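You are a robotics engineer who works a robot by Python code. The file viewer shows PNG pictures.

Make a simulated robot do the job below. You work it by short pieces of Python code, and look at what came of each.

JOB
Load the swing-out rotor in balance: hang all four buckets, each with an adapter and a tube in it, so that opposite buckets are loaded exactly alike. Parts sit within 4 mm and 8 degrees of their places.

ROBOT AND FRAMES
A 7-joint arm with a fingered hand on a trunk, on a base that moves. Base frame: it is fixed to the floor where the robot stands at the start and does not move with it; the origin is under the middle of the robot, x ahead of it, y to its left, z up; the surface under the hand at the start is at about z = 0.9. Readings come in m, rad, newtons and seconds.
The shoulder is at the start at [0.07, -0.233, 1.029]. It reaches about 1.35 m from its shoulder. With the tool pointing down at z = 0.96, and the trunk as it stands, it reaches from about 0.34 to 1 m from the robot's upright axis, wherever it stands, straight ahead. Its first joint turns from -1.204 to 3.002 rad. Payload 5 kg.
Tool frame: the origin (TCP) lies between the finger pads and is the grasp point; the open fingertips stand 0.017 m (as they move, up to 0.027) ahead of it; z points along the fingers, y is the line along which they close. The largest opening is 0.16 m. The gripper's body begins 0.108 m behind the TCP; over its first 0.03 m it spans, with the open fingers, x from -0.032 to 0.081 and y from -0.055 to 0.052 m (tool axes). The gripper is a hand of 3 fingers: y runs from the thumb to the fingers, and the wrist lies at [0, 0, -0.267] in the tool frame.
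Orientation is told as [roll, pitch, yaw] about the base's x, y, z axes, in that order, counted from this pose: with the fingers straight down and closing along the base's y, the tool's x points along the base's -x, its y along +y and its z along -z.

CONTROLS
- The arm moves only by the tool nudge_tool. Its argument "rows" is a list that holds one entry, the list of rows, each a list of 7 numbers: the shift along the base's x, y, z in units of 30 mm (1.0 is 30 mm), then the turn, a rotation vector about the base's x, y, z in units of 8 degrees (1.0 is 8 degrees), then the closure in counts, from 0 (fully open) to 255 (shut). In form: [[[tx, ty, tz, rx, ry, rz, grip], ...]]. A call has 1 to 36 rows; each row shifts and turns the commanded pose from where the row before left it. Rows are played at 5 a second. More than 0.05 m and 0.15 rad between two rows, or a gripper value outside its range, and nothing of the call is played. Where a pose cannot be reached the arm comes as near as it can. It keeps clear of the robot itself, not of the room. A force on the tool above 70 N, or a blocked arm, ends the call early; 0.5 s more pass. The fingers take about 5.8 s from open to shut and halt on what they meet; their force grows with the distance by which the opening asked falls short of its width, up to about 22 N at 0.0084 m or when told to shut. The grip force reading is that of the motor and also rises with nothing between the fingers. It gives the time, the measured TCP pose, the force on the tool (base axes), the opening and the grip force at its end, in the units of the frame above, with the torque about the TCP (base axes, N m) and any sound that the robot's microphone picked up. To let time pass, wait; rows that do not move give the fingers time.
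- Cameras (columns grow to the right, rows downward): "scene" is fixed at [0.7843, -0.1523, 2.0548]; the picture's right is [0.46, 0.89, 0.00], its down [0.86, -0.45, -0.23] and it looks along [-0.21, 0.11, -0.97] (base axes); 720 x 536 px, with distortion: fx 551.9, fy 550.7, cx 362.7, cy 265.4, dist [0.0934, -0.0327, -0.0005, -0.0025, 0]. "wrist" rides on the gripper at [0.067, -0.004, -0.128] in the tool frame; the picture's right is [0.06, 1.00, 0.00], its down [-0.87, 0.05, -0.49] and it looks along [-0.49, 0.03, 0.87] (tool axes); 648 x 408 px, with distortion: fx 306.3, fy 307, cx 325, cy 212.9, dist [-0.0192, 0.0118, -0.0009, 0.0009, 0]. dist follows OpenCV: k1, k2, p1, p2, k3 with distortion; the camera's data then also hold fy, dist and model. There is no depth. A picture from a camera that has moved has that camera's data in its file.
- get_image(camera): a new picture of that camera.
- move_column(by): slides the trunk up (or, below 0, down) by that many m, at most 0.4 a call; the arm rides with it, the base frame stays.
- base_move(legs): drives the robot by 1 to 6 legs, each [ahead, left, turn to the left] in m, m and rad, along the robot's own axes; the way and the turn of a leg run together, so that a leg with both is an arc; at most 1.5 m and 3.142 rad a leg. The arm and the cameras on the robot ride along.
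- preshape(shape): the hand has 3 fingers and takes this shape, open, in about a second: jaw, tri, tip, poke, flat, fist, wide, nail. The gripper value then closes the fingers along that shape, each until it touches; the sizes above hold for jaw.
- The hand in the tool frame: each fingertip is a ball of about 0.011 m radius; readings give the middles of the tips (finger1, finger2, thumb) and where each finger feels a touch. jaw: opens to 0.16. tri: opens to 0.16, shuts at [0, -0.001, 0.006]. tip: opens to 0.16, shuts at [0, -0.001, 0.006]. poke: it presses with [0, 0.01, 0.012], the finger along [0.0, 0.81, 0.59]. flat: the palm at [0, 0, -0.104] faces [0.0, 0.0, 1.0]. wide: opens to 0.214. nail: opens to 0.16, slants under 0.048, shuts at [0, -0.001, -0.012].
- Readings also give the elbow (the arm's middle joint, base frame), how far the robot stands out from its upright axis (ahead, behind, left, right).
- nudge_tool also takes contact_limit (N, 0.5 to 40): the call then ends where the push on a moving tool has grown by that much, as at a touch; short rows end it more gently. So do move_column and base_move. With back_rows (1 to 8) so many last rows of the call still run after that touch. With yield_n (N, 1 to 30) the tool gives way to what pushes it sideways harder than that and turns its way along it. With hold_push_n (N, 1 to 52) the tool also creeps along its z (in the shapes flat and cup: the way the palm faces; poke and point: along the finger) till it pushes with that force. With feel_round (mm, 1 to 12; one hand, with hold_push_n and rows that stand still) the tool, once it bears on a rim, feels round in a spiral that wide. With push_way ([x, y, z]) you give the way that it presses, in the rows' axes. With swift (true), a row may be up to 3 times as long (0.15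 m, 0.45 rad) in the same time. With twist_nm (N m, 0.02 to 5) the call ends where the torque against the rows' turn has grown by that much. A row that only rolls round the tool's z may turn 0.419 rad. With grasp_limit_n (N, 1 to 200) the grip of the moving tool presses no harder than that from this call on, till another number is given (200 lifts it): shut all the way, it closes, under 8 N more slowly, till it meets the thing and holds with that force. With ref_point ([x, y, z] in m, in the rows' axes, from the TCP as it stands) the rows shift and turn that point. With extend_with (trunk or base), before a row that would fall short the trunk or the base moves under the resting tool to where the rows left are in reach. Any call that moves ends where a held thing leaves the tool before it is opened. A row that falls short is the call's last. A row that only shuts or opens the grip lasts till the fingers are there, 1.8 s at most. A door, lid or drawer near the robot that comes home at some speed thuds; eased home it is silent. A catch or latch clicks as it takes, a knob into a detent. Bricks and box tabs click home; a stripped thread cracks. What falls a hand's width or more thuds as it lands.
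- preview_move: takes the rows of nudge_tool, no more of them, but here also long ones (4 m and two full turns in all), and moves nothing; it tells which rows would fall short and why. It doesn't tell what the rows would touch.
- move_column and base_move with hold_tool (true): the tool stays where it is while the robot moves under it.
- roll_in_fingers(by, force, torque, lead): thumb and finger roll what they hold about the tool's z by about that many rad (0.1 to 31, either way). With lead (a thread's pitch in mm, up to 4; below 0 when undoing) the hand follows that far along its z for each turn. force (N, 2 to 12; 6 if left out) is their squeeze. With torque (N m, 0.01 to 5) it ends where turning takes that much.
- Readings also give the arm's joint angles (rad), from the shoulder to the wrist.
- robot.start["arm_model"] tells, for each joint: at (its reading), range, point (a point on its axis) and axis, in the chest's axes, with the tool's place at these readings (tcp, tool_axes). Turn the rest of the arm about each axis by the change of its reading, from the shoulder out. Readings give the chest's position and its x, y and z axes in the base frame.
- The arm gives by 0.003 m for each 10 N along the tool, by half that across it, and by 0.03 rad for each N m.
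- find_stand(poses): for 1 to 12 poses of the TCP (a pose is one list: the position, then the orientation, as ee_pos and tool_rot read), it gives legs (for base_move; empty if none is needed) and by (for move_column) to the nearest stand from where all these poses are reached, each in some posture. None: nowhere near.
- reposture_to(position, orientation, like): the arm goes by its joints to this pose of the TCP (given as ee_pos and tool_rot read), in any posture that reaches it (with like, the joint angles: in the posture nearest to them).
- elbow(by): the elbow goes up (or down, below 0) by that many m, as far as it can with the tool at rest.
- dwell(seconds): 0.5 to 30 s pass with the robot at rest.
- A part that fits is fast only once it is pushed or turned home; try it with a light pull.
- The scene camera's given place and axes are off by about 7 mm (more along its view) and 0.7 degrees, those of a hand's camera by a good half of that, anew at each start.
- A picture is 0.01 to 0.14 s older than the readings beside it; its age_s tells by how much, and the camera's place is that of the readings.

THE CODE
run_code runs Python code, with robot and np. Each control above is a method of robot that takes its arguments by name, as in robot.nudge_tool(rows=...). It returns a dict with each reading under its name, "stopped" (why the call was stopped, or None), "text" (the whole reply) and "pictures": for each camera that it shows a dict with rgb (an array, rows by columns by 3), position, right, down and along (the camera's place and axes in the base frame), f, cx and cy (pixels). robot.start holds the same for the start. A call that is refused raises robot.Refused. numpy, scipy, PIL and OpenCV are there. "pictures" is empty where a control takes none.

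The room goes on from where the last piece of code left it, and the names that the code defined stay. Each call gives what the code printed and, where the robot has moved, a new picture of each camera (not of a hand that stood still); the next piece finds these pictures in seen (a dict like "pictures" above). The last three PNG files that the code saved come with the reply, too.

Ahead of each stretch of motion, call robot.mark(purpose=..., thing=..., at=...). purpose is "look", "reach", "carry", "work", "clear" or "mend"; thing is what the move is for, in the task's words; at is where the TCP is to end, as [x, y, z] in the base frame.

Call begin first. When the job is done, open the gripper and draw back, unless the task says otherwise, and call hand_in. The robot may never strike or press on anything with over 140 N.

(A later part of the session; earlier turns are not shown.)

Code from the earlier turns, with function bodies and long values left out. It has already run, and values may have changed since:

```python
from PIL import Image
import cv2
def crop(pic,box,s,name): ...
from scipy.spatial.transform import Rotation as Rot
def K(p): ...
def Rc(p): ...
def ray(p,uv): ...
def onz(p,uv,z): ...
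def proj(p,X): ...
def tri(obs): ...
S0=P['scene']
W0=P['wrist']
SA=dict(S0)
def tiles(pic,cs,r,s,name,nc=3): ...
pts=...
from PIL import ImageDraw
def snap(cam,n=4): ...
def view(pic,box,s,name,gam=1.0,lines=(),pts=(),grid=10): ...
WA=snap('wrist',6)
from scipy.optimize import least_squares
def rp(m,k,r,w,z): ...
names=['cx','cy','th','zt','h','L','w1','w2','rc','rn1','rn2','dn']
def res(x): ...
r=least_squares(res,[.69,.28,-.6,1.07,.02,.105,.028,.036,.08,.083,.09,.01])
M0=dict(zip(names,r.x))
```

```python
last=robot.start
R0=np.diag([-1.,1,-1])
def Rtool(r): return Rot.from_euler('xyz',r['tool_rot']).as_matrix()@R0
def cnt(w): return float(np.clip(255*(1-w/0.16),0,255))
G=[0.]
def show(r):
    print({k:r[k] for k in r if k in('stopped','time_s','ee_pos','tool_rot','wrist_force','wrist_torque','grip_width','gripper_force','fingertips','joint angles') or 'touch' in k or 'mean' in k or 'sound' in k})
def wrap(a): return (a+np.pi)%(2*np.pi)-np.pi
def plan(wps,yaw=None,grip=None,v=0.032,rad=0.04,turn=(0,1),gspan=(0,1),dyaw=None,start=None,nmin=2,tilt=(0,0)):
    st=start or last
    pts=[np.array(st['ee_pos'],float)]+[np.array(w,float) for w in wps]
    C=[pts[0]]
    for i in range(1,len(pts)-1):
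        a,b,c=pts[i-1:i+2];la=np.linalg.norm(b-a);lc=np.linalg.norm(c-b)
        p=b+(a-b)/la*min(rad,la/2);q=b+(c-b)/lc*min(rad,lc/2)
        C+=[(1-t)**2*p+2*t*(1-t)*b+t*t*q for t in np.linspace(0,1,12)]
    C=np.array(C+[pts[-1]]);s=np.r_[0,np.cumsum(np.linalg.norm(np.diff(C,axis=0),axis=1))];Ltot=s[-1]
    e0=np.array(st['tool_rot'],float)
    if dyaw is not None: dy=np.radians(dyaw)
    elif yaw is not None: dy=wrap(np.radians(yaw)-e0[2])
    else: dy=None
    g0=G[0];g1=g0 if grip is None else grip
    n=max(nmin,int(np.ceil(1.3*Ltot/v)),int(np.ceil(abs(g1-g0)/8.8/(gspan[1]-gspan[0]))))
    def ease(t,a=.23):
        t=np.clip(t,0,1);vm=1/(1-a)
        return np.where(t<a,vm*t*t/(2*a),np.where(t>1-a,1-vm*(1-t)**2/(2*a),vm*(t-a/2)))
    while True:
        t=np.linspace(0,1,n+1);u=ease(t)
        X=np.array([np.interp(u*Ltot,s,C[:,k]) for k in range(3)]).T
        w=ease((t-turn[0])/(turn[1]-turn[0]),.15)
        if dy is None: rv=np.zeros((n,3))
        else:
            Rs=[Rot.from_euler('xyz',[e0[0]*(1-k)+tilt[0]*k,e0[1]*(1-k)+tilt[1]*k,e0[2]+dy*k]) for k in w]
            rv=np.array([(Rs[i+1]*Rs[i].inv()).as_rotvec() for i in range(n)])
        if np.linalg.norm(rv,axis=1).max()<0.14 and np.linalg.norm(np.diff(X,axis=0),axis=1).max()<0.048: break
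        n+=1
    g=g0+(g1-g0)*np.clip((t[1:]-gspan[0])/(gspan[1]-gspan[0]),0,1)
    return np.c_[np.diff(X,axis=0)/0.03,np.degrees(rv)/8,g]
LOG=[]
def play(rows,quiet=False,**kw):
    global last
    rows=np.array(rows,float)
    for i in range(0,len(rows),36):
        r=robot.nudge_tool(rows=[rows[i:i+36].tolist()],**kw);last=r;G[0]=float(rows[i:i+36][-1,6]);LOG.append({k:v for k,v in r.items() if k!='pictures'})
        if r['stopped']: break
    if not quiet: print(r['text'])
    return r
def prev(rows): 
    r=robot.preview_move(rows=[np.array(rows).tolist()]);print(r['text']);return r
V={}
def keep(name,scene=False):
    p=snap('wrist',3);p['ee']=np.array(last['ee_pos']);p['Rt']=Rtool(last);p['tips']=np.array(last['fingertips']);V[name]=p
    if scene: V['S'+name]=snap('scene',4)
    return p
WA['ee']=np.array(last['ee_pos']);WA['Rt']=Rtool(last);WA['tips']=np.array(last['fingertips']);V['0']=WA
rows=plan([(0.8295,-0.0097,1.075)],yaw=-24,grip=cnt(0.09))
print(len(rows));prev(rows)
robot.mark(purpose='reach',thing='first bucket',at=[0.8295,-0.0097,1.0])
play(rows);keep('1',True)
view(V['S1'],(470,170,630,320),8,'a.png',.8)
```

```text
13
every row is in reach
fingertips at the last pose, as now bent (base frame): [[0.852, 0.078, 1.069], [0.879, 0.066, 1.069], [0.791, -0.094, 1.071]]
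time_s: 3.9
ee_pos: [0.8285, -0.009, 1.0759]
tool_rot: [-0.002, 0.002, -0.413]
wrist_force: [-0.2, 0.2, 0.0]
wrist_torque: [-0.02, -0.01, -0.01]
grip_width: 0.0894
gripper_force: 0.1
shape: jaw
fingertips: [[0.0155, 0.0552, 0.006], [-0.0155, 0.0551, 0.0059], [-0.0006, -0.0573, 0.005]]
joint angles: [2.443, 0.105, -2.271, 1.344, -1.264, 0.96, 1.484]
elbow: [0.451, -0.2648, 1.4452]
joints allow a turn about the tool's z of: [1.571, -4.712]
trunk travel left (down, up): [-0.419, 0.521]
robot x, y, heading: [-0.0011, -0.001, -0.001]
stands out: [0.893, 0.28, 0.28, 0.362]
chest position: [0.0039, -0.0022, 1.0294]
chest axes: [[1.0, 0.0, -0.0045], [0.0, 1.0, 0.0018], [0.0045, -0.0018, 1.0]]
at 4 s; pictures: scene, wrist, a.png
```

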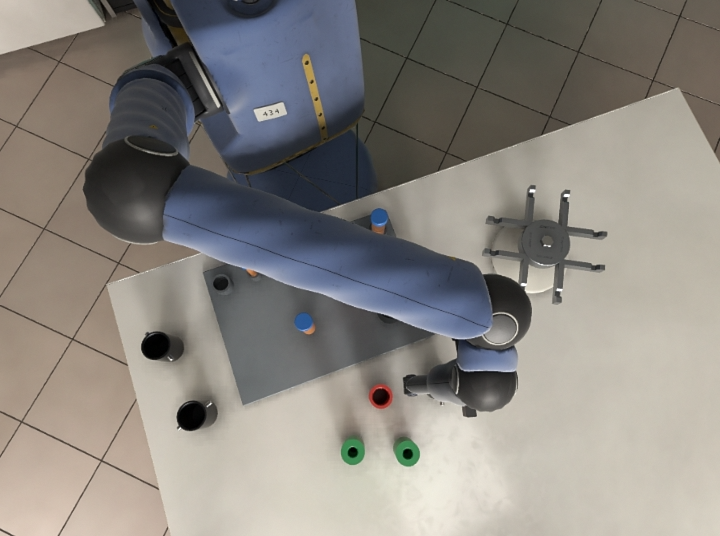

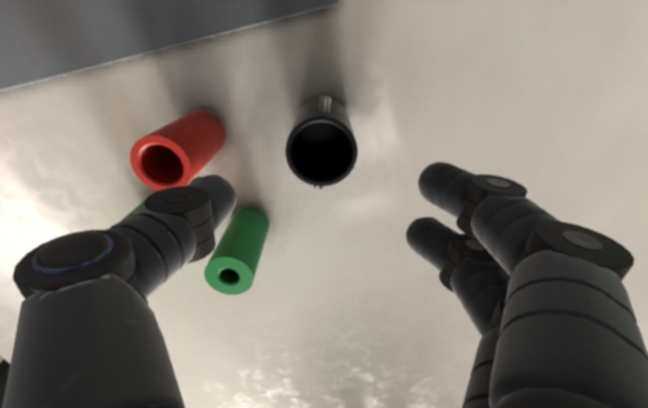

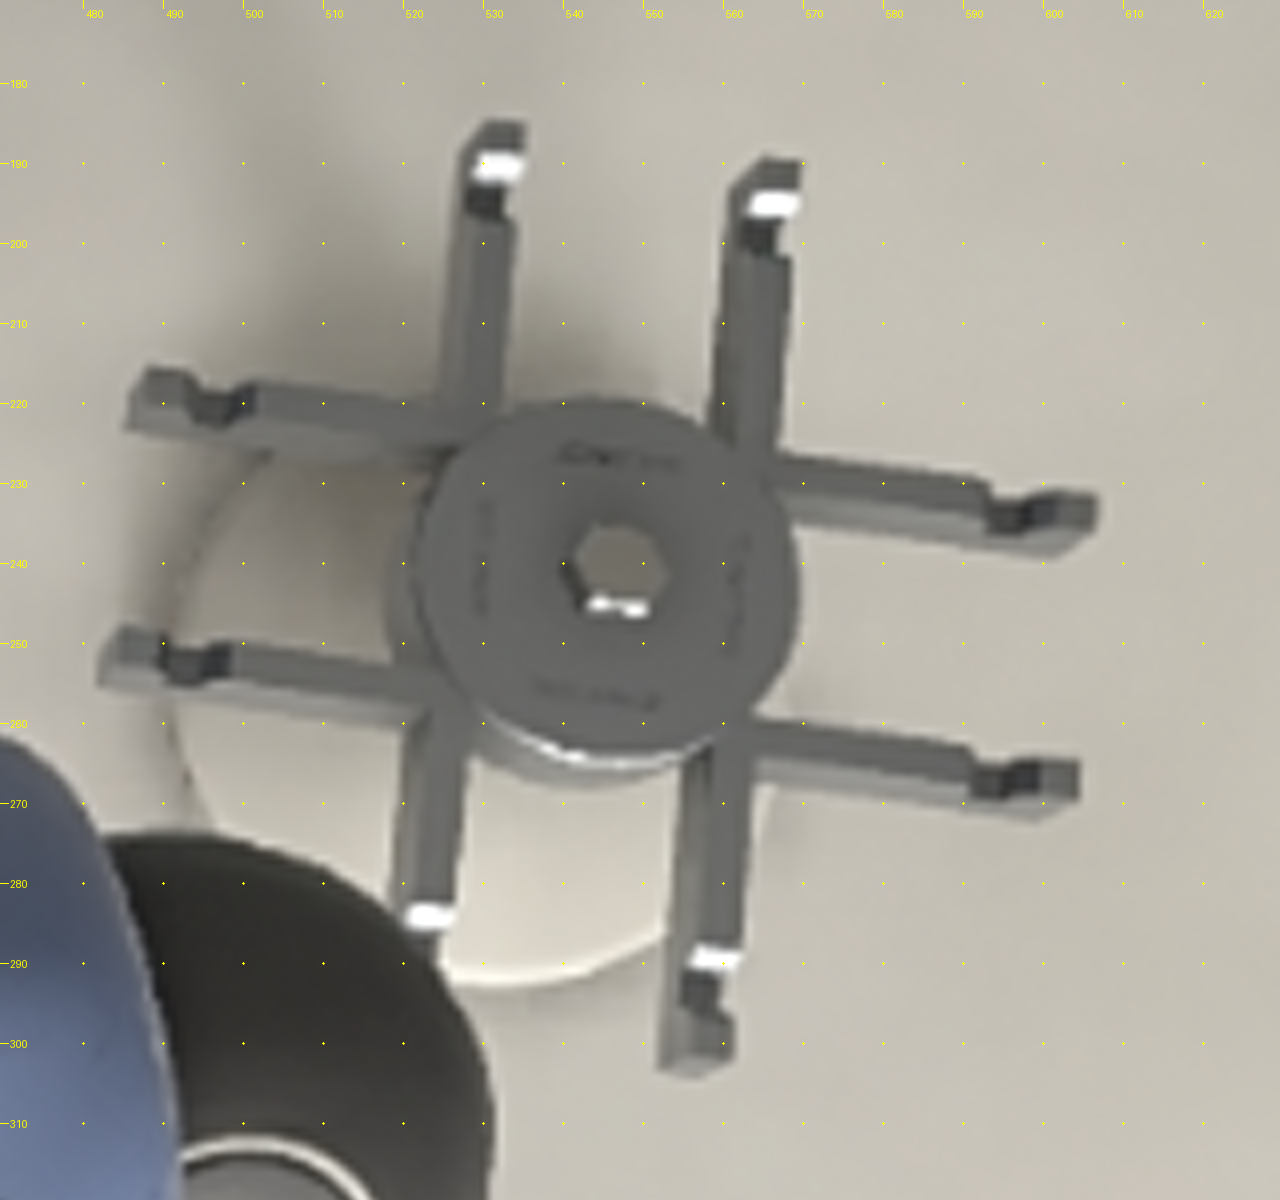

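```python
from scipy.ndimage import map_coordinates, gaussian_filter1d
V['S0']=SA;SA['f32']=SA['rgb'].astype(np.float32)
for n in('0','1'):
    p=V[n];print(p['Rt'].T@(p['position']-p['ee']),(p['Rt'].T@Rc(p)).T.ravel())
X={}  # params
for k in 'wtx wty wtz wrx wry wrz stx sty stz srx sry srz'.split(): X[k]=0.
X.update(wb=0.,sb=0.,rtip=.011)
PRI={**{k:(0,.003) for k in('wtx','wty','wtz')},**{k:(0,.006) for k in('wrx','wry','wrz')},'stx':(0,.006),'sty':(0,.006),'stz':(0,.012),**{k:(0,.012) for k in('srx','sry','srz')},'wb':(0,.3),'sb':(0,.3),'rtip':(.011,.0005)}
def cam(n,X=X):
    p=V[n]
    if 'R' not in p: p['R']=Rc(p)
    c='s' if n[0]=='S' else 'w'
    R=p['R']@Rot.from_rotvec([X[c+'rx'],X[c+'ry'],X[c+'rz']]).as_matrix()
    o=p['position']+p['R']@np.array([X[c+'tx'],X[c+'ty'],X[c+'tz']])
    q=dict(p);q.update(position=o,right=R[:,0],down=R[:,1],along=R[:,2],R=R);return q
def lin(n):
    p=V[n]
    if 'lin' not in p: p['lin']=(p['f32']/255.)**2.2
    return p['lin']
def edges(n,uv,nr,w=3.,thr=.004,pol=0):
    I=lin(n);ts=np.arange(-w-1.5,w+1.51,.25);out=[];sg=[];idx=[]
    for j,(q,d) in enumerate(zip(uv,nr)):
        S=q+ts[:,None]*d
        if S[:,0].min()<1 or S[:,1].min()<1 or S[:,0].max()>I.shape[1]-2 or S[:,1].max()>I.shape[0]-2: continue
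        pr=np.array([map_coordinates(I[...,c],[S[:,1],S[:,0]],order=1) for c in range(3)])
        g=gaussian_filter1d(pr,2.5,axis=1,order=1,mode='nearest')*4;m=np.linalg.norm(g,axis=0)
        i=6+np.argmax(m[6:-6])
        if m[i]<thr or m[i]<m[i-1] or m[i]<m[i+1]: continue
        t=ts[i]+.25*.5*(m[i-1]-m[i+1])/(m[i-1]-2*m[i]+m[i+1])
        s_=np.sign(g[:,i].sum())
        if pol and s_!=pol: continue
        out.append(q+t*d);sg.append(s_);idx.append(j)
    return np.array(out).reshape(-1,2),np.array(sg),np.array(idx,int)
def camrays(n,uv):
    p=V[n];a=cv2.undistortPoints(np.array(uv,float).reshape(-1,1,2),K(p),np.array(p['dist'])).reshape(-1,2)
    d=np.c_[a,np.ones(len(a))];return d/np.linalg.norm(d,axis=1)[:,None]
OBS={}
def fproj(p,P3):
    c=(P3-p['position'])@p['R'];x=c[:,0]/c[:,2];y=c[:,1]/c[:,2];r2=x*x+y*y;k1,k2,p1,p2,_=p['dist'];s=1+k1*r2+k2*r2*r2
    return np.c_[p['f']*(x*s+2*p1*x*y+p2*(r2+2*x*x))+p['cx'],p['fy']*(y*s+p1*(r2+2*y*y)+2*p2*x*y)+p['cy']]
# curve: function (X,cam,t)->3D points
def addcurve(key,n,fn,t,w=3.,thr=.004,pol=0,mask=None,wt=1.,store=None):
    t=np.array(t,float);p=cam(n);a=fproj(p,fn(X,p,t));b=fproj(p,fn(X,p,t+1e-3));T=b-a;T/=np.linalg.norm(T,axis=1)[:,None];N=np.c_[-T[:,1],T[:,0]]
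    uv,sg,idx=edges(n,a,N,w,thr,pol)
    if mask is not None and len(idx): k=np.array([mask(q) for q in uv],bool);uv,sg,idx=uv[k],sg[k],idx[k]
    D=OBS if store is None else store
    if len(idx)<2: D.pop((n,key),None);return
    D[(n,key)]=dict(n=n,fn=fn,t=t[idx],uv=uv,N=N[idx],sg=sg,wt=wt)
def circ(o,r,z): return lambda X,p,t: np.c_[X[o+'x']+X[r]*np.cos(t),X[o+'y']+X[r]*np.sin(t),np.full(len(t),z(X) if callable(z) else X[z])]
def sil(o,r,z0,z1,side):
    def f(X,p,t):
        c=np.array([X[o+'x'],X[o+'y']]);d=p['position'][:2]-c;D=np.linalg.norm(d);a=np.arctan2(d[1],d[0])+side*np.arccos(min(1,X[r]/D))
        return np.c_[np.full(len(t),c[0]+X[r]*np.cos(a)),np.full(len(t),c[1]+X[r]*np.sin(a)),z0+(z1-z0)*t]
    return f
def tipc(i):
    def f(X,p,t):
        c=p['ee']+p['Rt']@p['tips'][i];d=c-p['position'];D=np.linalg.norm(d);d=d/D;u=p['right']-d*(d@p['right']);u/=np.linalg.norm(u);v=-np.cross(d,u);r=X['rtip']
        return c-d*r*r/D+r*np.sqrt(1-r*r/D/D)*(np.cos(t)[:,None]*u+np.sin(t)[:,None]*v)
    return f
def resid(X,obs):
    cs={};out={}
    for k,o in obs.items():
        n=o['n']
        if n not in cs: cs[n]=cam(n,X)
        p=cs[n];e=o['uv']-fproj(p,o['fn'](X,p,o['t']))
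        out[k]=(e.ravel() if o['N'] is None else (e*o['N']).sum(1)-o['sg']*X['sb' if n[0]=='S' else 'wb'])*o['wt']
    return out
def solve(keys=None,obs=None,verbose=True):
    obs=OBS if obs is None else obs;keys=list(X) if keys is None else keys
    def f(x):
        Y=dict(X);Y.update(zip(keys,x));r=np.concatenate(list(resid(Y,obs).values()))
        r=np.sign(r)*np.sqrt(np.log1p((r/.5)**2))*.5/.7
        return np.r_[r,[(Y[k]-PRI[k][0])/PRI[k][1] for k in keys if k in PRI]]
    s=least_squares(f,[X[k] for k in keys],x_scale='jac',max_nfev=60)
    X.update(zip(keys,map(float,s.x)));sd=np.sqrt(np.diag(np.linalg.pinv(s.jac.T@s.jac)))
    if verbose: print('; '.join(f'{k} {X[k]:.4f}±{e:.4f}' for k,e in zip(keys,sd)))
def report(obs=None):
    print('; '.join(f'{k[0]}/{k[1]} n{len(v)} {np.median(np.abs(v)):.2f}' for k,v in resid(X,OBS if obs is None else obs).items()))
def over(n,box,s,name,gam=.7,obs=None,extra=()):
    p=cam(n);L=list(extra);Q=[]
    for k,o in (OBS if obs is None else obs).items():
        if o['n']==n:
            Q+=list(o['uv'])
            if o['N'] is not None: L.append(fproj(p,o['fn'](X,p,np.linspace(o['t'].min(),o['t'].max(),50))))
    return view(V[n],box,s,name,gam,L,Q,grid=20)
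X.update(B4x=.8297,B4y=-.0095,R2x=.7964,R2y=-.1211,G1x=.8578,G1y=-.2119,G2x=.9062,G2y=-.1245,rB=.026,rA=.0215,zB=.993,zA=.998)
print(tri([(V['0'],(223,138)),(V['1'],(321.5,151))]),tri([(V['0'],(113,102)),(V['1'],(161,162.5))]))
T=np.linspace(0,2*np.pi,36,endpoint=False)
for n in('0','1'):
    addcurve('f1',n,tipc(0),np.radians(np.linspace(70,210,12)),w=7,pol=0)
    addcurve('f2',n,tipc(1),np.radians(np.linspace(80,200,12)),w=7)
    addcurve('th',n,tipc(2),np.radians(np.linspace(-20,100,12)),w=7)
for n in('0','1','S0'):
    addcurve('B4',n,circ('B4','rB','zB'),T,w=4)
    for o in('R2','G1','G2'): addcurve(o,n,circ(o,'rA','zA'),T,w=4)
over('1',(120,80,480,300),4,'a.png');over('0',(10,60,550,270),3,'b.png')
```

```text
[ 0.066  -0.0047 -0.1284] [ 0.0615  0.9981  0.0006 -0.8696  0.0539 -0.4908 -0.4899  0.0296  0.8713]
[ 0.0663 -0.0042 -0.1298] [ 0.0606  0.9982 -0.0005 -0.8687  0.0525 -0.4925 -0.4916  0.0303  0.8703]
(array([ 0.8342, -0.0142,  0.98  ]), [array([-0., -0.]), array([0., 0.])]) (array([ 0.7957, -0.1175,  1.0053]), [array([-0.6,  0.1]), array([ 0.8, -0.4])])
at 4 s; pictures: a.png, b.png
```

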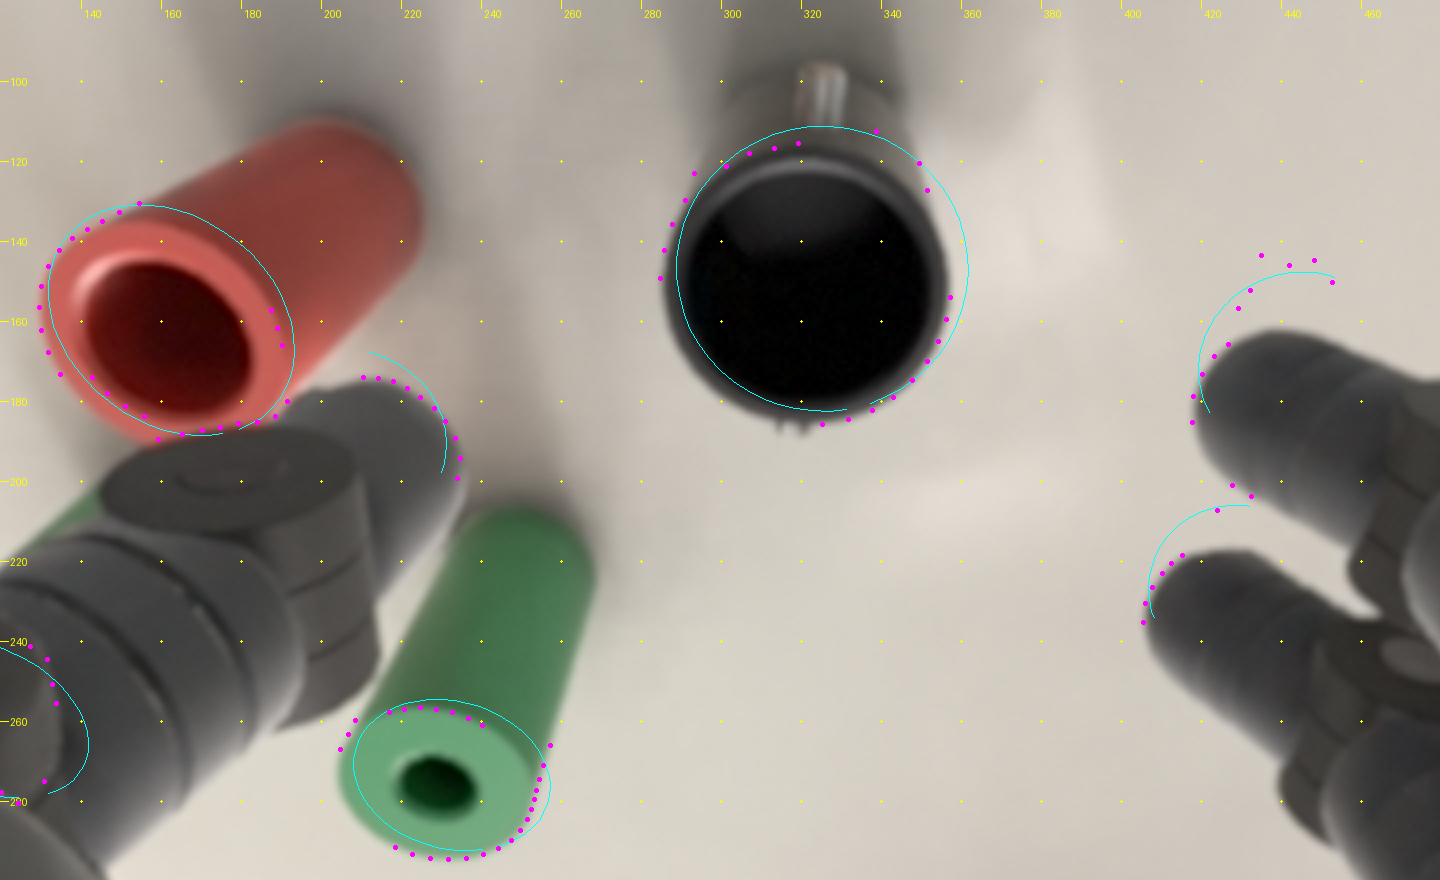

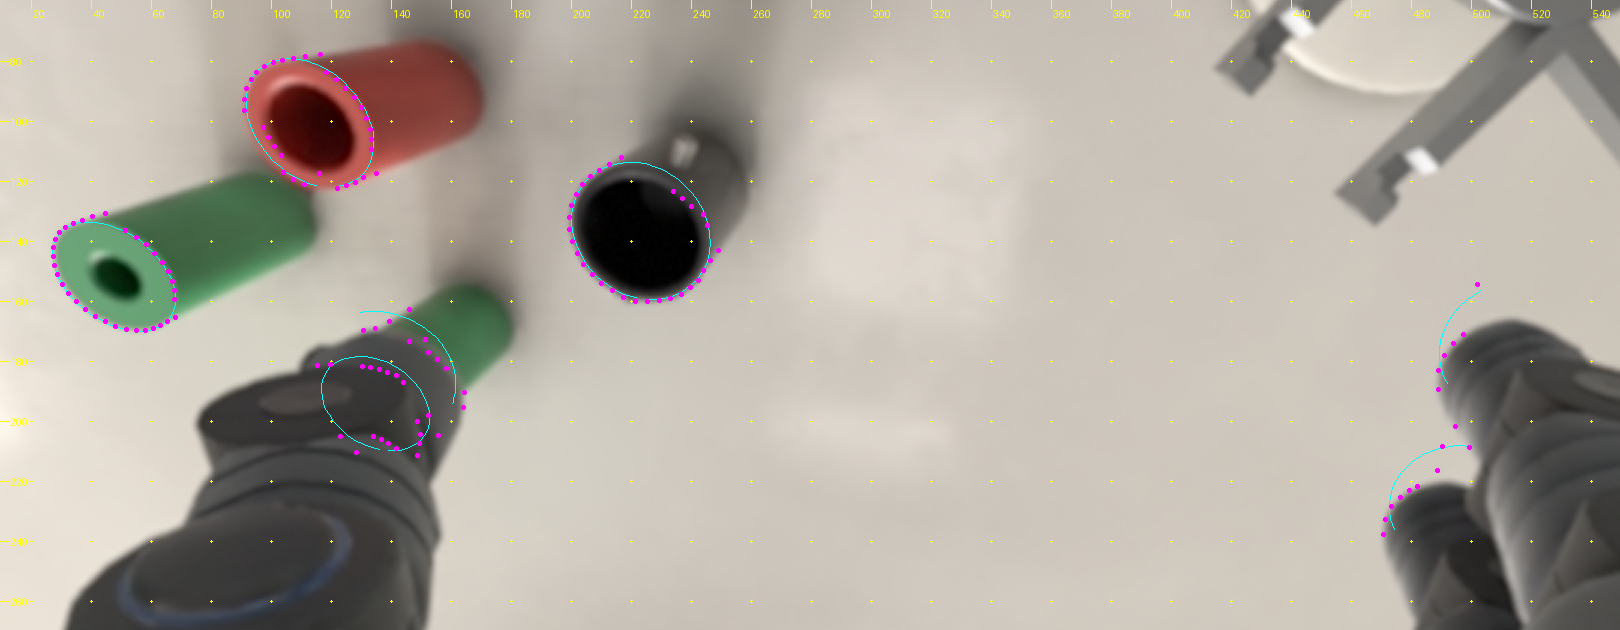

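```python
for p in (last['pictures'].get('wrist'),V['1'],seen['wrist'],robot.get_image(camera='wrist')['pictures']['wrist']):
    if p: print(p['position'],p['along'],p['right'])
OBS.clear()
def addpt(key,n,fn,uv,wt=1.):
    uv=np.array(uv,float).reshape(-1,2)
    OBS[(n,key)]=dict(n=n,fn=lambda X,p,t:np.array(fn(X)).reshape(-1,3),t=None,uv=uv,N=None,wt=wt)
def ctr(o,z): return lambda X:(X[o+'x'],X[o+'y'],X[z])
for o,z,l in [('B4','zB',{'0':(223,138),'1':(321.5,151),'S0':(441.8,384.2)}),('R2','zA',{'0':(112.5,101.3),'1':(161,162.5),'S0':(380.4,396.0)}),('G1','zA',{'0':(48,151.3),'S0':(352.3,451.8)}),('G2','zA',{'1':(229,275.5),'S0':(407.5,453.3)})]:
    for n,uv in l.items(): addpt(o+'c',n,ctr(o,z),uv)
X.update(cx=.687,cy=.297,th=-.62,zt=1.02,h=.022,L=.11,w1=.0275,w2=.0375,rc=.084,rn1=.088,rn2=.096,dn=.0105,rtip=.0095,rth=.0105)
PRI['rtip']=(.0095,.001);PRI['rth']=(.0105,.001)
def rpt(lst):
    def f(X):
        out=[]
        for k,r,w,z in lst:
            out.append(rp(X,k,X[r],-X[w[1:]] if w[0]=='-' else X[w],X['zt']-{'t':0,'b':X['h'],'n':X['dn']}[z]))
        return out
    return f
def addrot(n,l,wt=.7): addpt('rotpts',n,rpt([a for a,b in l]),[b for a,b in l],wt)
addrot('0',[((0,'L','-w1','t'),(426.5,92.3)),((0,'L','-w2','t'),(420,85.5)),((0,'L','-w2','b'),(413.6,82.2)),((0,'L','w2','t'),(468,135.3)),((0,'L','w1','b'),(453.7,124)),
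((1,'L','-w2','t'),(570.3,127)),((1,'L','-w1','t'),(579.5,119.5)),((1,'L','-w2','b'),(555.3,122)),((1,'L','w1','t'),(636.3,73)),((1,'L','w2','t'),(647.3,64)),((1,'L','w1','b'),(615.3,71.5)),
((1,'rc','w2','t'),(635.3,43.7)),((1,'rc','-w1','t'),(566,102.2)),((0,'rc','-w1','t'),(448.5,68.5)),((0,'rc','w2','t'),(490,115)),((0,'w2','w2','t'),(531,76.5)),((0,'w2','-w2','t'),(483,16.5)),((1,'w2','w2','t'),(610.3,3.5)),
((1,'rn1','w1','n'),(615.3,56)),((1,'rn2','w1','n'),(619.5,62.3)),((1,'rn1','-w2','n'),(552,110.5))])
addrot('S1',[((2,'L','w1','t'),(535.4,184.8)),((2,'L','w2','t'),(530.2,184.3)),((2,'L','-w2','t'),(569.8,189.5)),((2,'L','-w1','t'),(564.7,188.9)),((2,'L','-w1','b'),(560.6,193.1)),
((1,'L','w2','t'),(606.9,231.3)),((1,'L','w1','t'),(606.4,236)),((1,'L','w1','b'),(601.7,239.4)),((1,'L','-w1','t'),(604.8,264.6)),((1,'L','-w2','t'),(604.4,269.8)),((1,'L','-w2','b'),(599.2,272.4)),
((0,'L','w2','t'),(561.2,302.6)),((0,'L','w1','b'),(551.6,303.3)),((3,'L','w2','b'),(481.6,255.3)),((3,'L','w1','t'),(484.3,247.6)),((3,'L','-w1','b'),(484.7,223.2)),((3,'L','-w2','t'),(487.7,215.1))])
TCO=np.array([.0665,-.0043,-.1285]);RCT=V['0']['Rt'].T@Rc(V['0'])
def toolfromcam(n):
    p=V[n];p['ee_read']=p.get('ee_read',p['ee']);p['Rt']=Rc(p)@RCT.T;p['ee']=p['position']-p['Rt']@TCO
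for n in('0','1'): toolfromcam(n)
def tipc(i):
    def f(X,p,t):
        c=p['ee']+p['Rt']@p['tips'][i];d=c-p['position'];D=np.linalg.norm(d);d=d/D;u=p['right']-d*(d@p['right']);u/=np.linalg.norm(u);v=-np.cross(d,u);r=X['rtip' if i<2 else 'rth']
        return c-d*r*r/D+r*np.sqrt(1-r*r/D/D)*(np.cos(t)[:,None]*u+np.sin(t)[:,None]*v)
    return f
addpt('tipsc','1',lambda X:[V['1']['ee']+V['1']['Rt']@q for q in V['1']['tips']],[(440.5,183),(426,236.5),(211,197)],.5)
solve();report()
def addtips(n,w=4,wt=.4):
    addcurve('f1',n,tipc(0),np.radians(np.linspace(80,200,10)),w=w,thr=.03,wt=wt)
    addcurve('f2',n,tipc(1),np.radians(np.linspace(90,190,10)),w=w,thr=.03,wt=wt)
    addcurve('th',n,tipc(2),np.radians(np.linspace(-10,90,10)),w=w,thr=.03,wt=wt)
def addcyl(o,n,r,z,w=2.5,zlo=.915,sides=(1,-1),t=T):
    addcurve(o,n,circ(o,r,z),t,w=w)
    for s in sides: addcurve(o+'s%d'%s,n,sil(o,r,zlo,X[z]-.005,s),np.linspace(0,1,8),w=w)
for it in range(2):
    addtips('1');addtips('0');OBS.pop(('0','th'),None)
    for n in('0','1','S0'): addcyl('B4',n,'rB','zB',sides=() if n[0]=='S' else (1,-1))
    for o,ns in {'R2':('0','1','S0'),'G1':('0','S0'),'G2':('1','S0')}.items():
        for n in ns: addcyl(o,n,'rA','zA',w=2,sides=() if n[0]=='S' else (1,-1))
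    for k in [k for k in OBS if k[1].endswith('c')]: del OBS[k]
    solve(verbose=it==1)
report()
over('1',(120,80,480,300),4,'a.png');over('0',(10,60,550,270),3,'b.png')
```

```text
[0.7664 0.0139 1.2058] [ 0.4602 -0.1705 -0.8714] [ 0.3451  0.9386 -0.0013]
[0.7664 0.0139 1.2058] [ 0.4602 -0.1705 -0.8714] [ 0.3451  0.9386 -0.0013]
[0.7664 0.0139 1.2058] [ 0.4602 -0.1705 -0.8714] [ 0.3451  0.9386 -0.0013]
code7:76: RuntimeWarning: invalid value encountered in sqrt
  X.update(zip(keys,map(float,s.x)));sd=np.sqrt(np.diag(np.linalg.pinv(s.jac.T@s.jac)))
wtx 0.0008±0.0012; wty -0.0026±0.0009; wtz -0.0016±0.0023; wrx 0.0008±0.0039; wry 0.0026±0.0035; wrz -0.0052±0.0041; stx -0.0004±0.0052; sty -0.0007±0.0052; stz 0.0067±0.0083; srx -0.0035±0.0049; sry -0.0013±0.0049; srz 0.0040±0.0045; wb -0.0000±0.3000; sb 0.0000±0.3000; rtip 0.0095±0.0010; B4x 0.8303±0.0022; B4y -0.0116±0.0010; R2x 0.7955±0.0017; R2y -0.1241±0.0024; G1x 0.8569±0.0025; G1y -0.2146±0.0033; G2x 0.9073±0.0033; G2y -0.1287±0.0027; rB 199227.7946±nan; rA -300525.9163±nan; zB 0.9842±0.0055; zA 0.9934±0.0048; cx 0.6870±0.0019; cy 0.2950±0.0032; th -0.6349±0.0049; zt 1.0112±0.0059; h 0.0240±0.0011; L 0.1141±0.0015; w1 0.0286±0.0005; w2 0.0385±0.0006; rc 0.0866±0.0014; rn1 0.0913±0.0017; rn2 0.0999±0.0020; dn 0.0115±0.0013; rth 0.0105±0.0010
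0/B4c n2 0.10; 1/B4c n2 0.09; S0/B4c n2 0.09; 0/R2c n2 0.14; 1/R2c n2 0.07; S0/R2c n2 0.09; 0/G1c n2 0.14; S0/G1c n2 0.24; 1/G2c n2 0.10; S0/G2c n2 0.41; 0/rotpts n42 0.11; S1/rotpts n34 0.10; 1/tipsc n6 0.52
code7:53: RuntimeWarning: invalid value encountered in arccos
  c=np.array([X[o+'x'],X[o+'y']]);d=p['position'][:2]-c;D=np.linalg.norm(d);a=np.arctan2(d[1],d[0])+side*np.arccos(min(1,X[r]/D))
wtx 0.0031±0.0011; wty -0.0032±0.0009; wtz 0.0014±0.0014; wrx 0.0019±0.0050; wry 0.0004±0.0049; wrz -0.0058±0.0043; stx -0.0002±0.0044; sty 0.0004±0.0042; stz 0.0002±0.0111; srx -0.0042±0.0036; sry -0.0021±0.0035; srz 0.0010±0.0049; wb 0.0155±0.2973; sb 0.0207±0.2979; rtip 0.0092±0.0006; B4x 37699660.8164±nan; B4y -33104928.9825±0.0000; R2x 155246584.4577±0.0000; R2y -60828569.7696±0.0000; G1x 79117926.0412±0.0000; G1y 106765522.9299±0.0000; G2x 42488975295841.8047±0.0000; G2y 12470070583771.8340±0.0000; rB 34616502.3918±nan; rA 7255999402332.2080±0.0000; zB 80865903.2935±nan; zA 7072282165856.2988±0.0000; cx 0.6872±0.0015; cy 0.2992±0.0036; th -0.6339±0.0048; zt 1.0032±0.0060; h 0.0244±0.0011; L 0.1156±0.0019; w1 0.0290±0.0006; w2 0.0391±0.0007; rc 0.0877±0.0016; rn1 0.0926±0.0019; rn2 0.1013±0.0022; dn 0.0118±0.0013; rth 0.0108±0.0007
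0/rotpts n42 0.11; S1/rotpts n34 0.07; 1/f1 n10 0.12; 1/f2 n10 0.45; 1/th n3 0.23; 0/f1 n10 0.47; 0/f2 n10 0.06; S0/G2 n3 0.10
at 4 s; pictures: a.png, b.png
```

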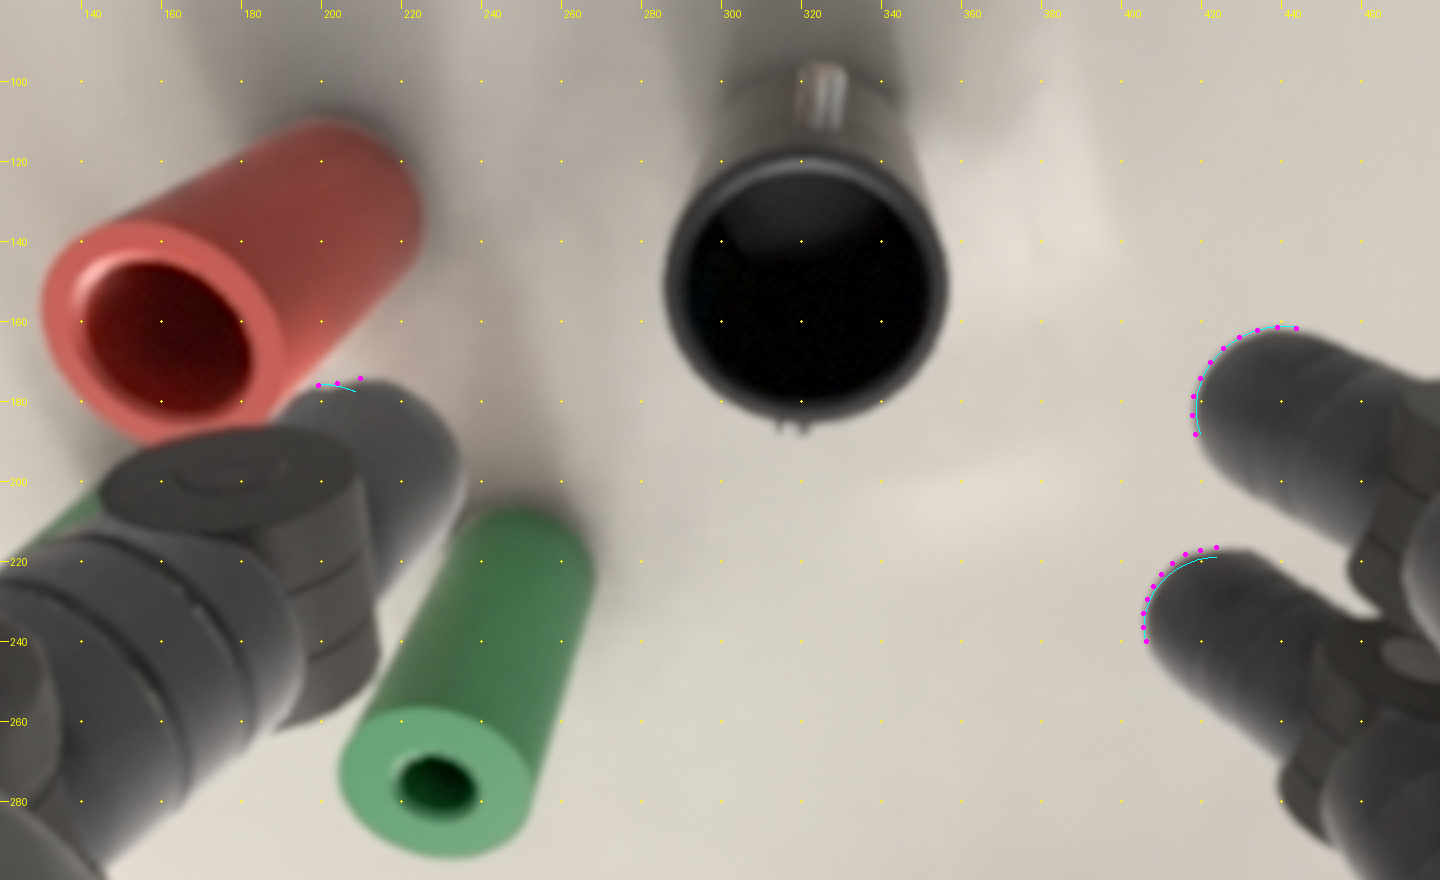

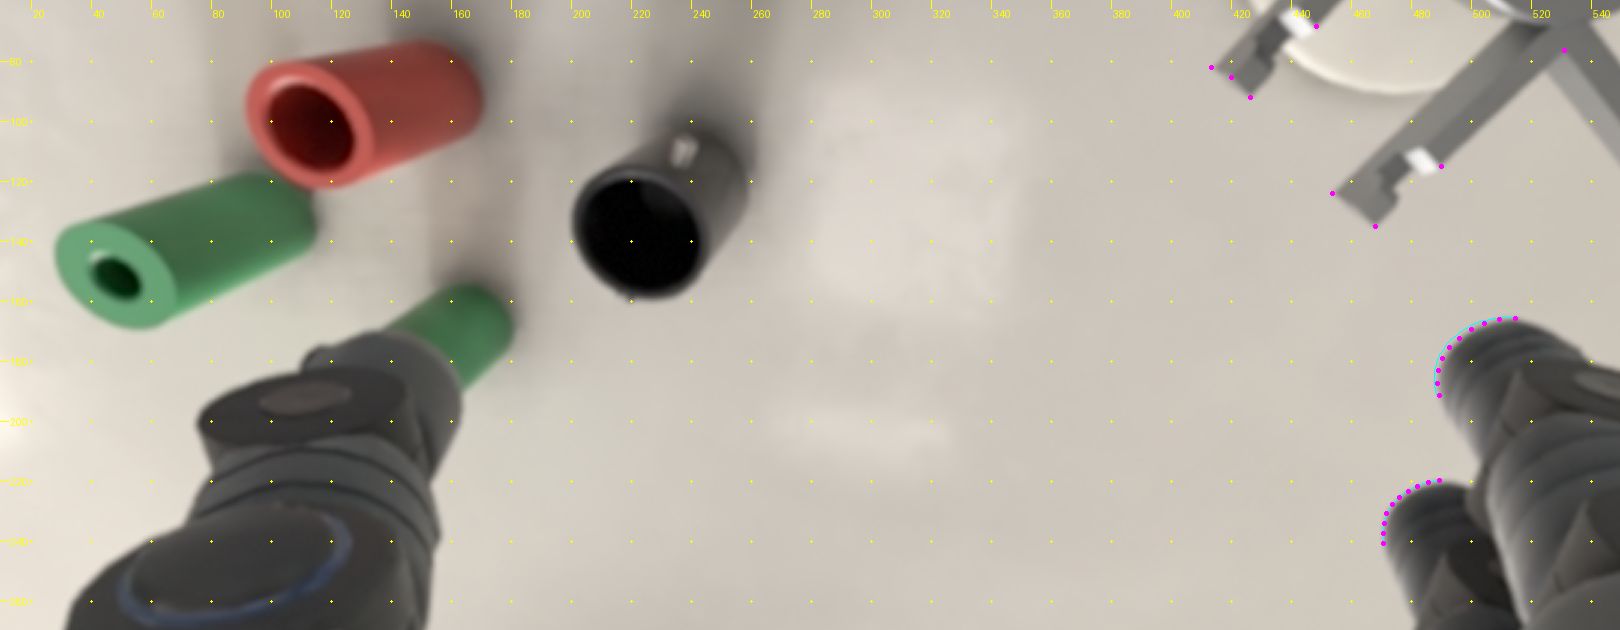

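```python
def cam(n,X=X):
    p=V[n]
    if 'R' not in p: p['R']=Rc(p)
    c='s' if n[0]=='S' else 'w'
    d=np.array([X.get('v%s_%d'%(n,i),0.) for i in range(6)])
    R=p['R']@cv2.Rodrigues(np.array([X[c+'rx'],X[c+'ry'],X[c+'rz']]))[0]
    o=p['position']+p['R']@np.array([X[c+'tx'],X[c+'ty'],X[c+'tz']])
    q=dict(p)
    if c=='w':
        D=cv2.Rodrigues(d[3:])[0];R=D@R;o=p['ee']+D@(o-p['ee'])+d[:3];q.update(ee=p['ee']+d[:3],Rt=D@p['Rt'])
    q.update(position=o,right=R[:,0],down=R[:,1],along=R[:,2],R=R);return q
def addview(n):
    for i in range(6): X['v%s_%d'%(n,i)]=0.;PRI['v%s_%d'%(n,i)]=(0,.0006 if i<3 else .0015)
def solve(keys=None,obs=None,verbose=True,its=12):
    obs=OBS if obs is None else obs;keys=list(X) if keys is None else list(keys)
    x0=np.array([X[k] for k in keys]);mu=np.array([PRI.get(k,(X[k],0))[0] for k in keys]);sg=np.array([PRI.get(k,(0,.05))[1] for k in keys])
    class Spy(dict):
        def __getitem__(s,k): s.used.add(k);return dict.__getitem__(s,k)
        def get(s,k,d=None): s.used.add(k);return dict.get(s,k,d)
    dep={k:{} for k in keys}
    for ko,o in obs.items():
        Y=Spy(X);Y.used=set();resid(Y,{ko:o})
        for k in Y.used:
            if k in dep: dep[k][ko]=o
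    obs={ko:o for k in keys for ko,o in dep[k].items()}
    x=x0.copy()
    for it in range(its):
        Y=dict(X);Y.update(zip(keys,x));rr=resid(Y,obs);r=np.concatenate(list(rr.values()))
        if it%3==0:
            off=dict(zip(rr,np.r_[0,np.cumsum([len(v) for v in rr.values()])]));J=np.zeros((len(r),len(keys)))
            for j,k in enumerate(keys):
                Y[k]+=1e-6
                for ko,v in resid(Y,dep[k]).items(): J[off[ko]:off[ko]+len(v),j]=(v-rr[ko])/1e-6
                Y[k]-=1e-6
        c=2. if it<2 else .5
        w=1/(1+(r/c)**2)/.5**2
        H=J.T@(J*w[:,None])+np.diag(1/sg**2);x=x-np.linalg.solve(H,J.T@(w*r)+(x-mu)/sg**2)
    X.update(zip(keys,map(float,x)));sd=np.sqrt(np.diag(np.linalg.inv(H)))
    if verbose: print('; '.join(f'{k} {X[k]:.4f}±{e*1000:.1f}' for k,e in zip(keys,sd) if k[0]!='v'))
def lin(n): return V[n]['f32']/255.
X.update(B4x=.8303,B4y=-.0116,R2x=.7955,R2y=-.1241,G1x=.8569,G1y=-.2146,G2x=.9073,G2y=-.1287,rB=.026,rA=.0215,zB=.984,zA=.993)
for k in [k for k in OBS if k[1]!='rotpts']: del OBS[k]
addview('0');addview('1')
for o,z,l in [('B4','zB',{'0':(223,138),'1':(321.5,151),'S0':(441.8,384.2)}),('R2','zA',{'0':(112.5,101.3),'1':(161,162.5),'S0':(380.4,396.0)}),('G1','zA',{'0':(48,151.3),'S0':(352.3,451.8)}),('G2','zA',{'1':(229,275.5),'S0':(407.5,453.3)})]:
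    for n,uv in l.items(): addpt(o+'c',n,ctr(o,z),uv)
addpt('tipsc','1',lambda X:[cam('1',X)['ee']+cam('1',X)['Rt']@q for q in V['1']['tips']],[(440,182),(426,236.5),(212,197)],.5)
solve(verbose=False)
for it in range(2):
    addtips('1',wt=.25);addtips('0',wt=.25);OBS.pop(('0','th'),None)
    for n in('0','1','S0'): addcyl('B4',n,'rB','zB',sides=() if n[0]=='S' else (1,-1))
    for o,ns in {'R2':('0','1','S0'),'G1':('0','S0'),'G2':('1','S0')}.items():
        for n in ns: addcyl(o,n,'rA','zA',w=2,sides=() if n[0]=='S' else (1,-1))
    for k in [k for k in OBS if k[1].endswith('c')]: del OBS[k]
    solve(verbose=False)
X['z0']=.9
def addbase(o,n,r,z='z0',w=4):
    p=cam(n);a=np.arctan2(p['position'][1]-X[o+'y'],p['position'][0]-X[o+'x'])
    addcurve(o+'base',n,circ(o,r,z),a+np.linspace(-1.1,1.1,10),w=w)
for o,n in(('R2','0'),('R2','1'),('G2','1'),('G2','0'),('G1','0')): addbase(o,n,'rA')
solve();report()
over('1',(120,80,480,300),4,'a.png')
```

```text
wtx -0.0006±0.7; wty -0.0030±0.6; wtz -0.0026±1.1; wrx 0.0039±1.8; wry 0.0047±2.4; wrz -0.0073±3.2; stx -0.0002±4.6; sty -0.0013±4.4; stz 0.0119±4.7; srx -0.0041±4.2; sry -0.0018±4.4; srz 0.0005±3.8; wb -0.3164±54.7; sb 0.0374±60.8; rtip 0.0101±0.5; B4x 0.8286±0.9; B4y -0.0121±0.8; R2x 0.7947±1.0; R2y -0.1233±1.2; G1x 0.8558±1.4; G1y -0.2127±1.6; G2x 0.9036±1.4; G2y -0.1269±1.2; rB 0.0266±0.2; rA 0.0216±0.1; zB 0.9869±2.1; zA 0.9974±2.1; cx 0.6854±1.1; cy 0.2918±2.1; th -0.6318±4.0; zt 1.0152±3.2; h 0.0238±0.7; L 0.1131±0.9; w1 0.0284±0.3; w2 0.0382±0.4; rc 0.0858±0.8; rn1 0.0905±1.1; rn2 0.0991±1.3; dn 0.0114±0.9; rth 0.0122±0.6; z0 0.9039±2.5
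0/rotpts n42 0.10; S1/rotpts n34 0.09; 1/f1 n10 0.47; 1/f2 n10 0.48; 1/th n10 0.16; 0/f1 n10 0.35; 0/f2 n10 0.24; 0/B4 n30 0.15; 0/B4s1 n8 0.18; 0/B4s-1 n8 0.11; 1/B4 n33 0.13; 1/B4s1 n7 0.23; 1/B4s-1 n8 0.21; S0/B4 n36 0.14; 0/R2 n35 0.06; 0/R2s1 n8 0.11; 0/R2s-1 n8 0.11; 1/R2 n27 0.11; 1/R2s1 n8 0.08; 1/R2s-1 n8 0.12; S0/R2 n34 0.08; 0/G1 n34 0.09; 0/G1s1 n8 0.14; 0/G1s-1 n8 0.33; S0/G1 n35 0.09; 1/G2 n34 0.09; 1/G2s1 n8 0.11; 1/G2s-1 n8 0.12; S0/G2 n34 0.08; 0/R2base n10 0.52; 1/R2base n10 1.21; 1/G2base n10 1.93; 0/G2base n10 0.23; 0/G1base n10 0.75
at 4 s; pictures: a.png
```

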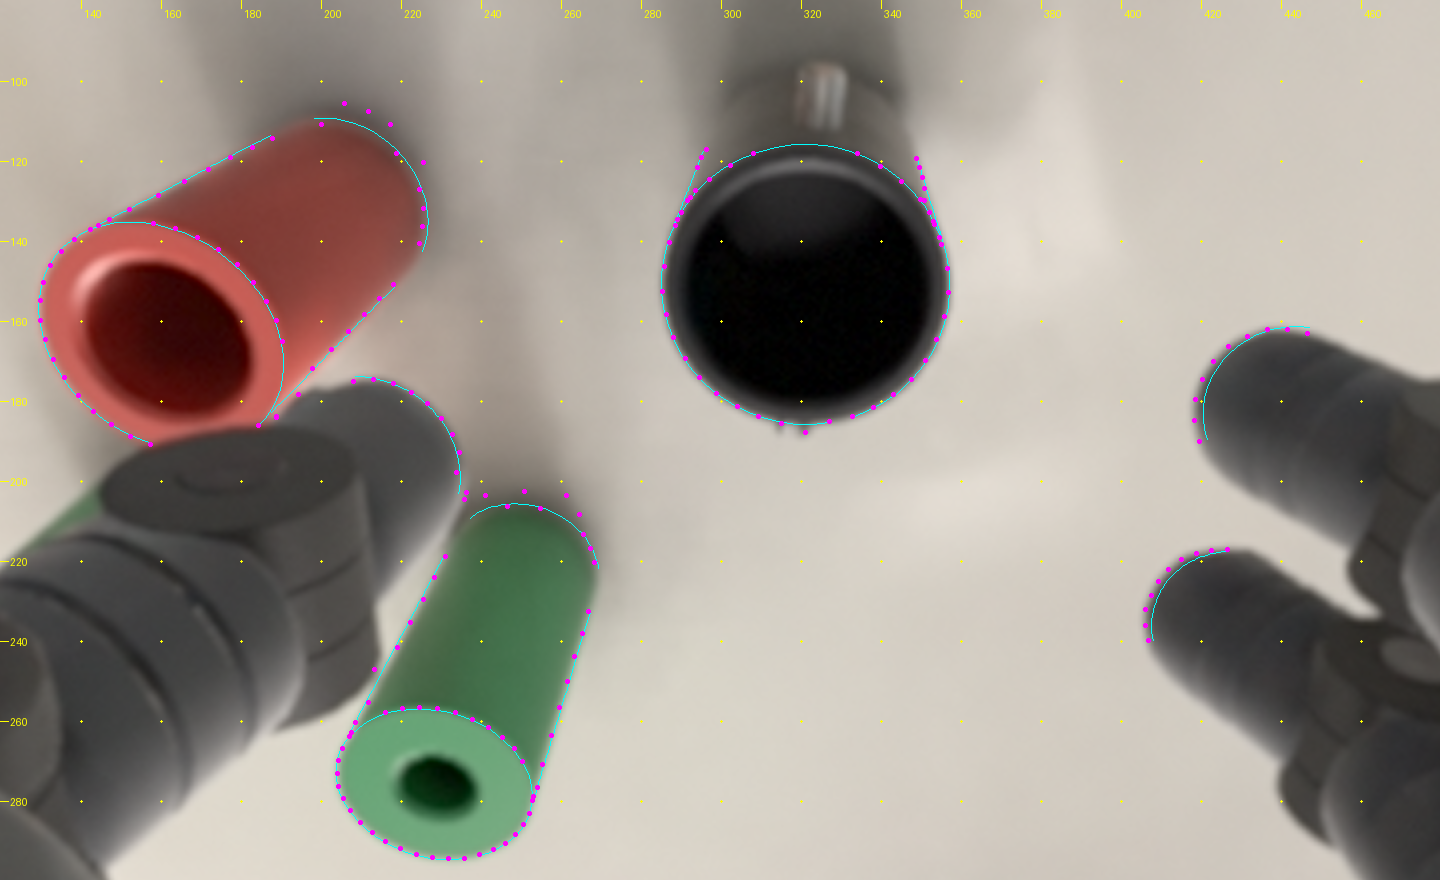

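```python
for k in [k for k in OBS if k[1].endswith('base')]: del OBS[k]
solve(verbose=False)
p=cam('1')
for z in(.975,.97,.965):
    A=onz(p,(325,96.5),z);B=onz(p,(318,187.5),z);d=B-A;print(z,(A+B)/2,np.linalg.norm(d),np.degrees(np.arctan2(d[1],d[0])))
print(X['B4x'],X['B4y'],X['zB'])
def ytool(yaw): return np.array([-np.sin(np.radians(yaw)),np.cos(np.radians(yaw)),0])
tg=np.array([X['B4x'],X['B4y'],X['zB']+0.000])-0.0014*ytool(-24)
play(plan([tg],yaw=-24.3,grip=cnt(0.066),v=.02));keep('2')
addview('2')
```

```text
0.975 [ 0.8267 -0.0116  0.975 ] 0.0712775643304279 -24.321278607926434
0.97 [ 0.8281 -0.0121  0.97  ] 0.0728180673933948 -24.321278607926434
0.965 [ 0.8295 -0.0127  0.965 ] 0.0743585704563618 -24.321278607926402
0.8285923631612769 -0.012280012686225205 0.9868428314604998
time_s: 5.5
ee_pos: [0.8276, -0.0125, 1.0008]
tool_rot: [0.036, 0.001, -0.429]
wrist_force: [-0.2, 3.8, 26.3]
wrist_torque: [1.16, -0.25, 0.07]
grip_width: 0.0663
gripper_force: 0.1
shape: jaw
fingertips: [[0.0151, 0.0449, 0.0042], [-0.0149, 0.0434, 0.0057], [0.0009, -0.0437, 0.0049]]
touch: [[0.0103, 0.0438, 0.0162], -, -]
joint angles: [2.36, 0.19, -2.211, 1.468, -1.164, 0.806, 1.635]
elbow: [0.4782, -0.3099, 1.4066]
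joints allow a turn about the tool's z of: [1.396, -4.887]
trunk travel left (down, up): [-0.419, 0.521]
robot x, y, heading: [-0.0012, -0.001, -0.001]
stands out: [0.888, 0.28, 0.28, 0.408]
chest position: [0.0028, -0.0012, 1.0289]
chest axes: [[1.0, 0.0001, -0.0024], [-0.0001, 1.0, 0.002], [0.0024, -0.002, 1.0]]
at 5 s; pictures: scene, wrist
```

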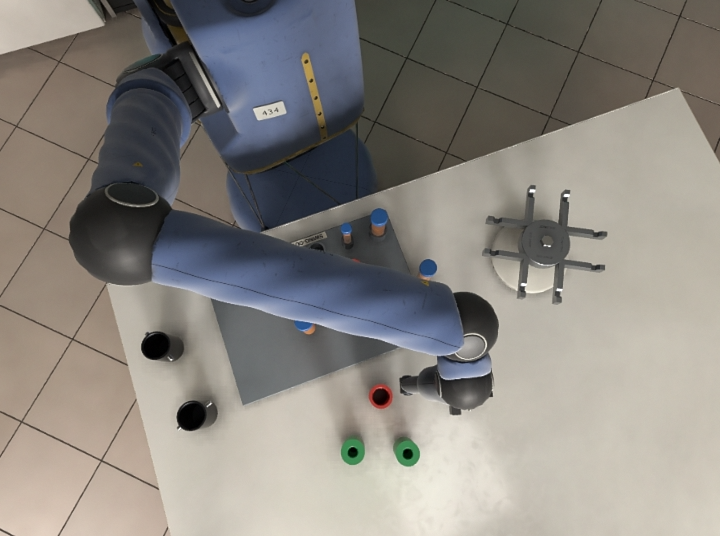

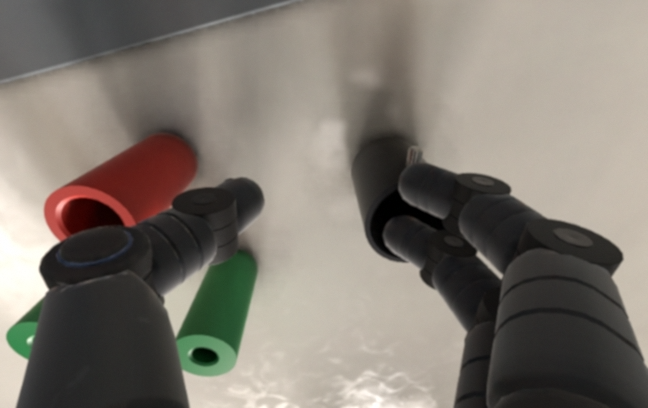

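```python
p=cam('2');print(fproj(p,np.array([[X[o+'x'],X[o+'y'],X['zA']] for o in('R2','G2','B4')])))
robot.mark(purpose='mend',thing='first bucket',at=[0.8276,-0.0125,1.03])
play(plan([np.array(last['ee_pos'])+[0,0,.04]],v=.015,grip=cnt(.078)));keep('3',True);addview('3')
```

```text
[[ 87.4508 224.147 ]
 [201.1344 356.8693]
 [323.0977 207.2558]]
time_s: 6.8
ee_pos: [0.8288, -0.0146, 1.0266]
tool_rot: [0.003, 0.0, -0.428]
wrist_force: [-0.7, 0.7, 0.3]
wrist_torque: [0.01, 0.01, 0.02]
grip_width: 0.077
gripper_force: 0.0
shape: jaw
fingertips: [[0.0154, 0.0492, 0.0077], [-0.0153, 0.049, 0.0062], [0.0003, -0.0511, 0.0053]]
joint angles: [2.391, 0.155, -2.232, 1.421, -1.22, 0.864, 1.576]
elbow: [0.4675, -0.2896, 1.4245]
joints allow a turn about the tool's z of: [1.396, -4.712]
trunk travel left (down, up): [-0.419, 0.521]
robot x, y, heading: [-0.0011, -0.001, -0.001]
stands out: [0.892, 0.28, 0.28, 0.389]
chest position: [0.005, -0.0018, 1.0285]
chest axes: [[1.0, 0.0, -0.0047], [0.0, 1.0, 0.002], [0.0047, -0.002, 1.0]]
at 7 s; pictures: scene, wrist
```

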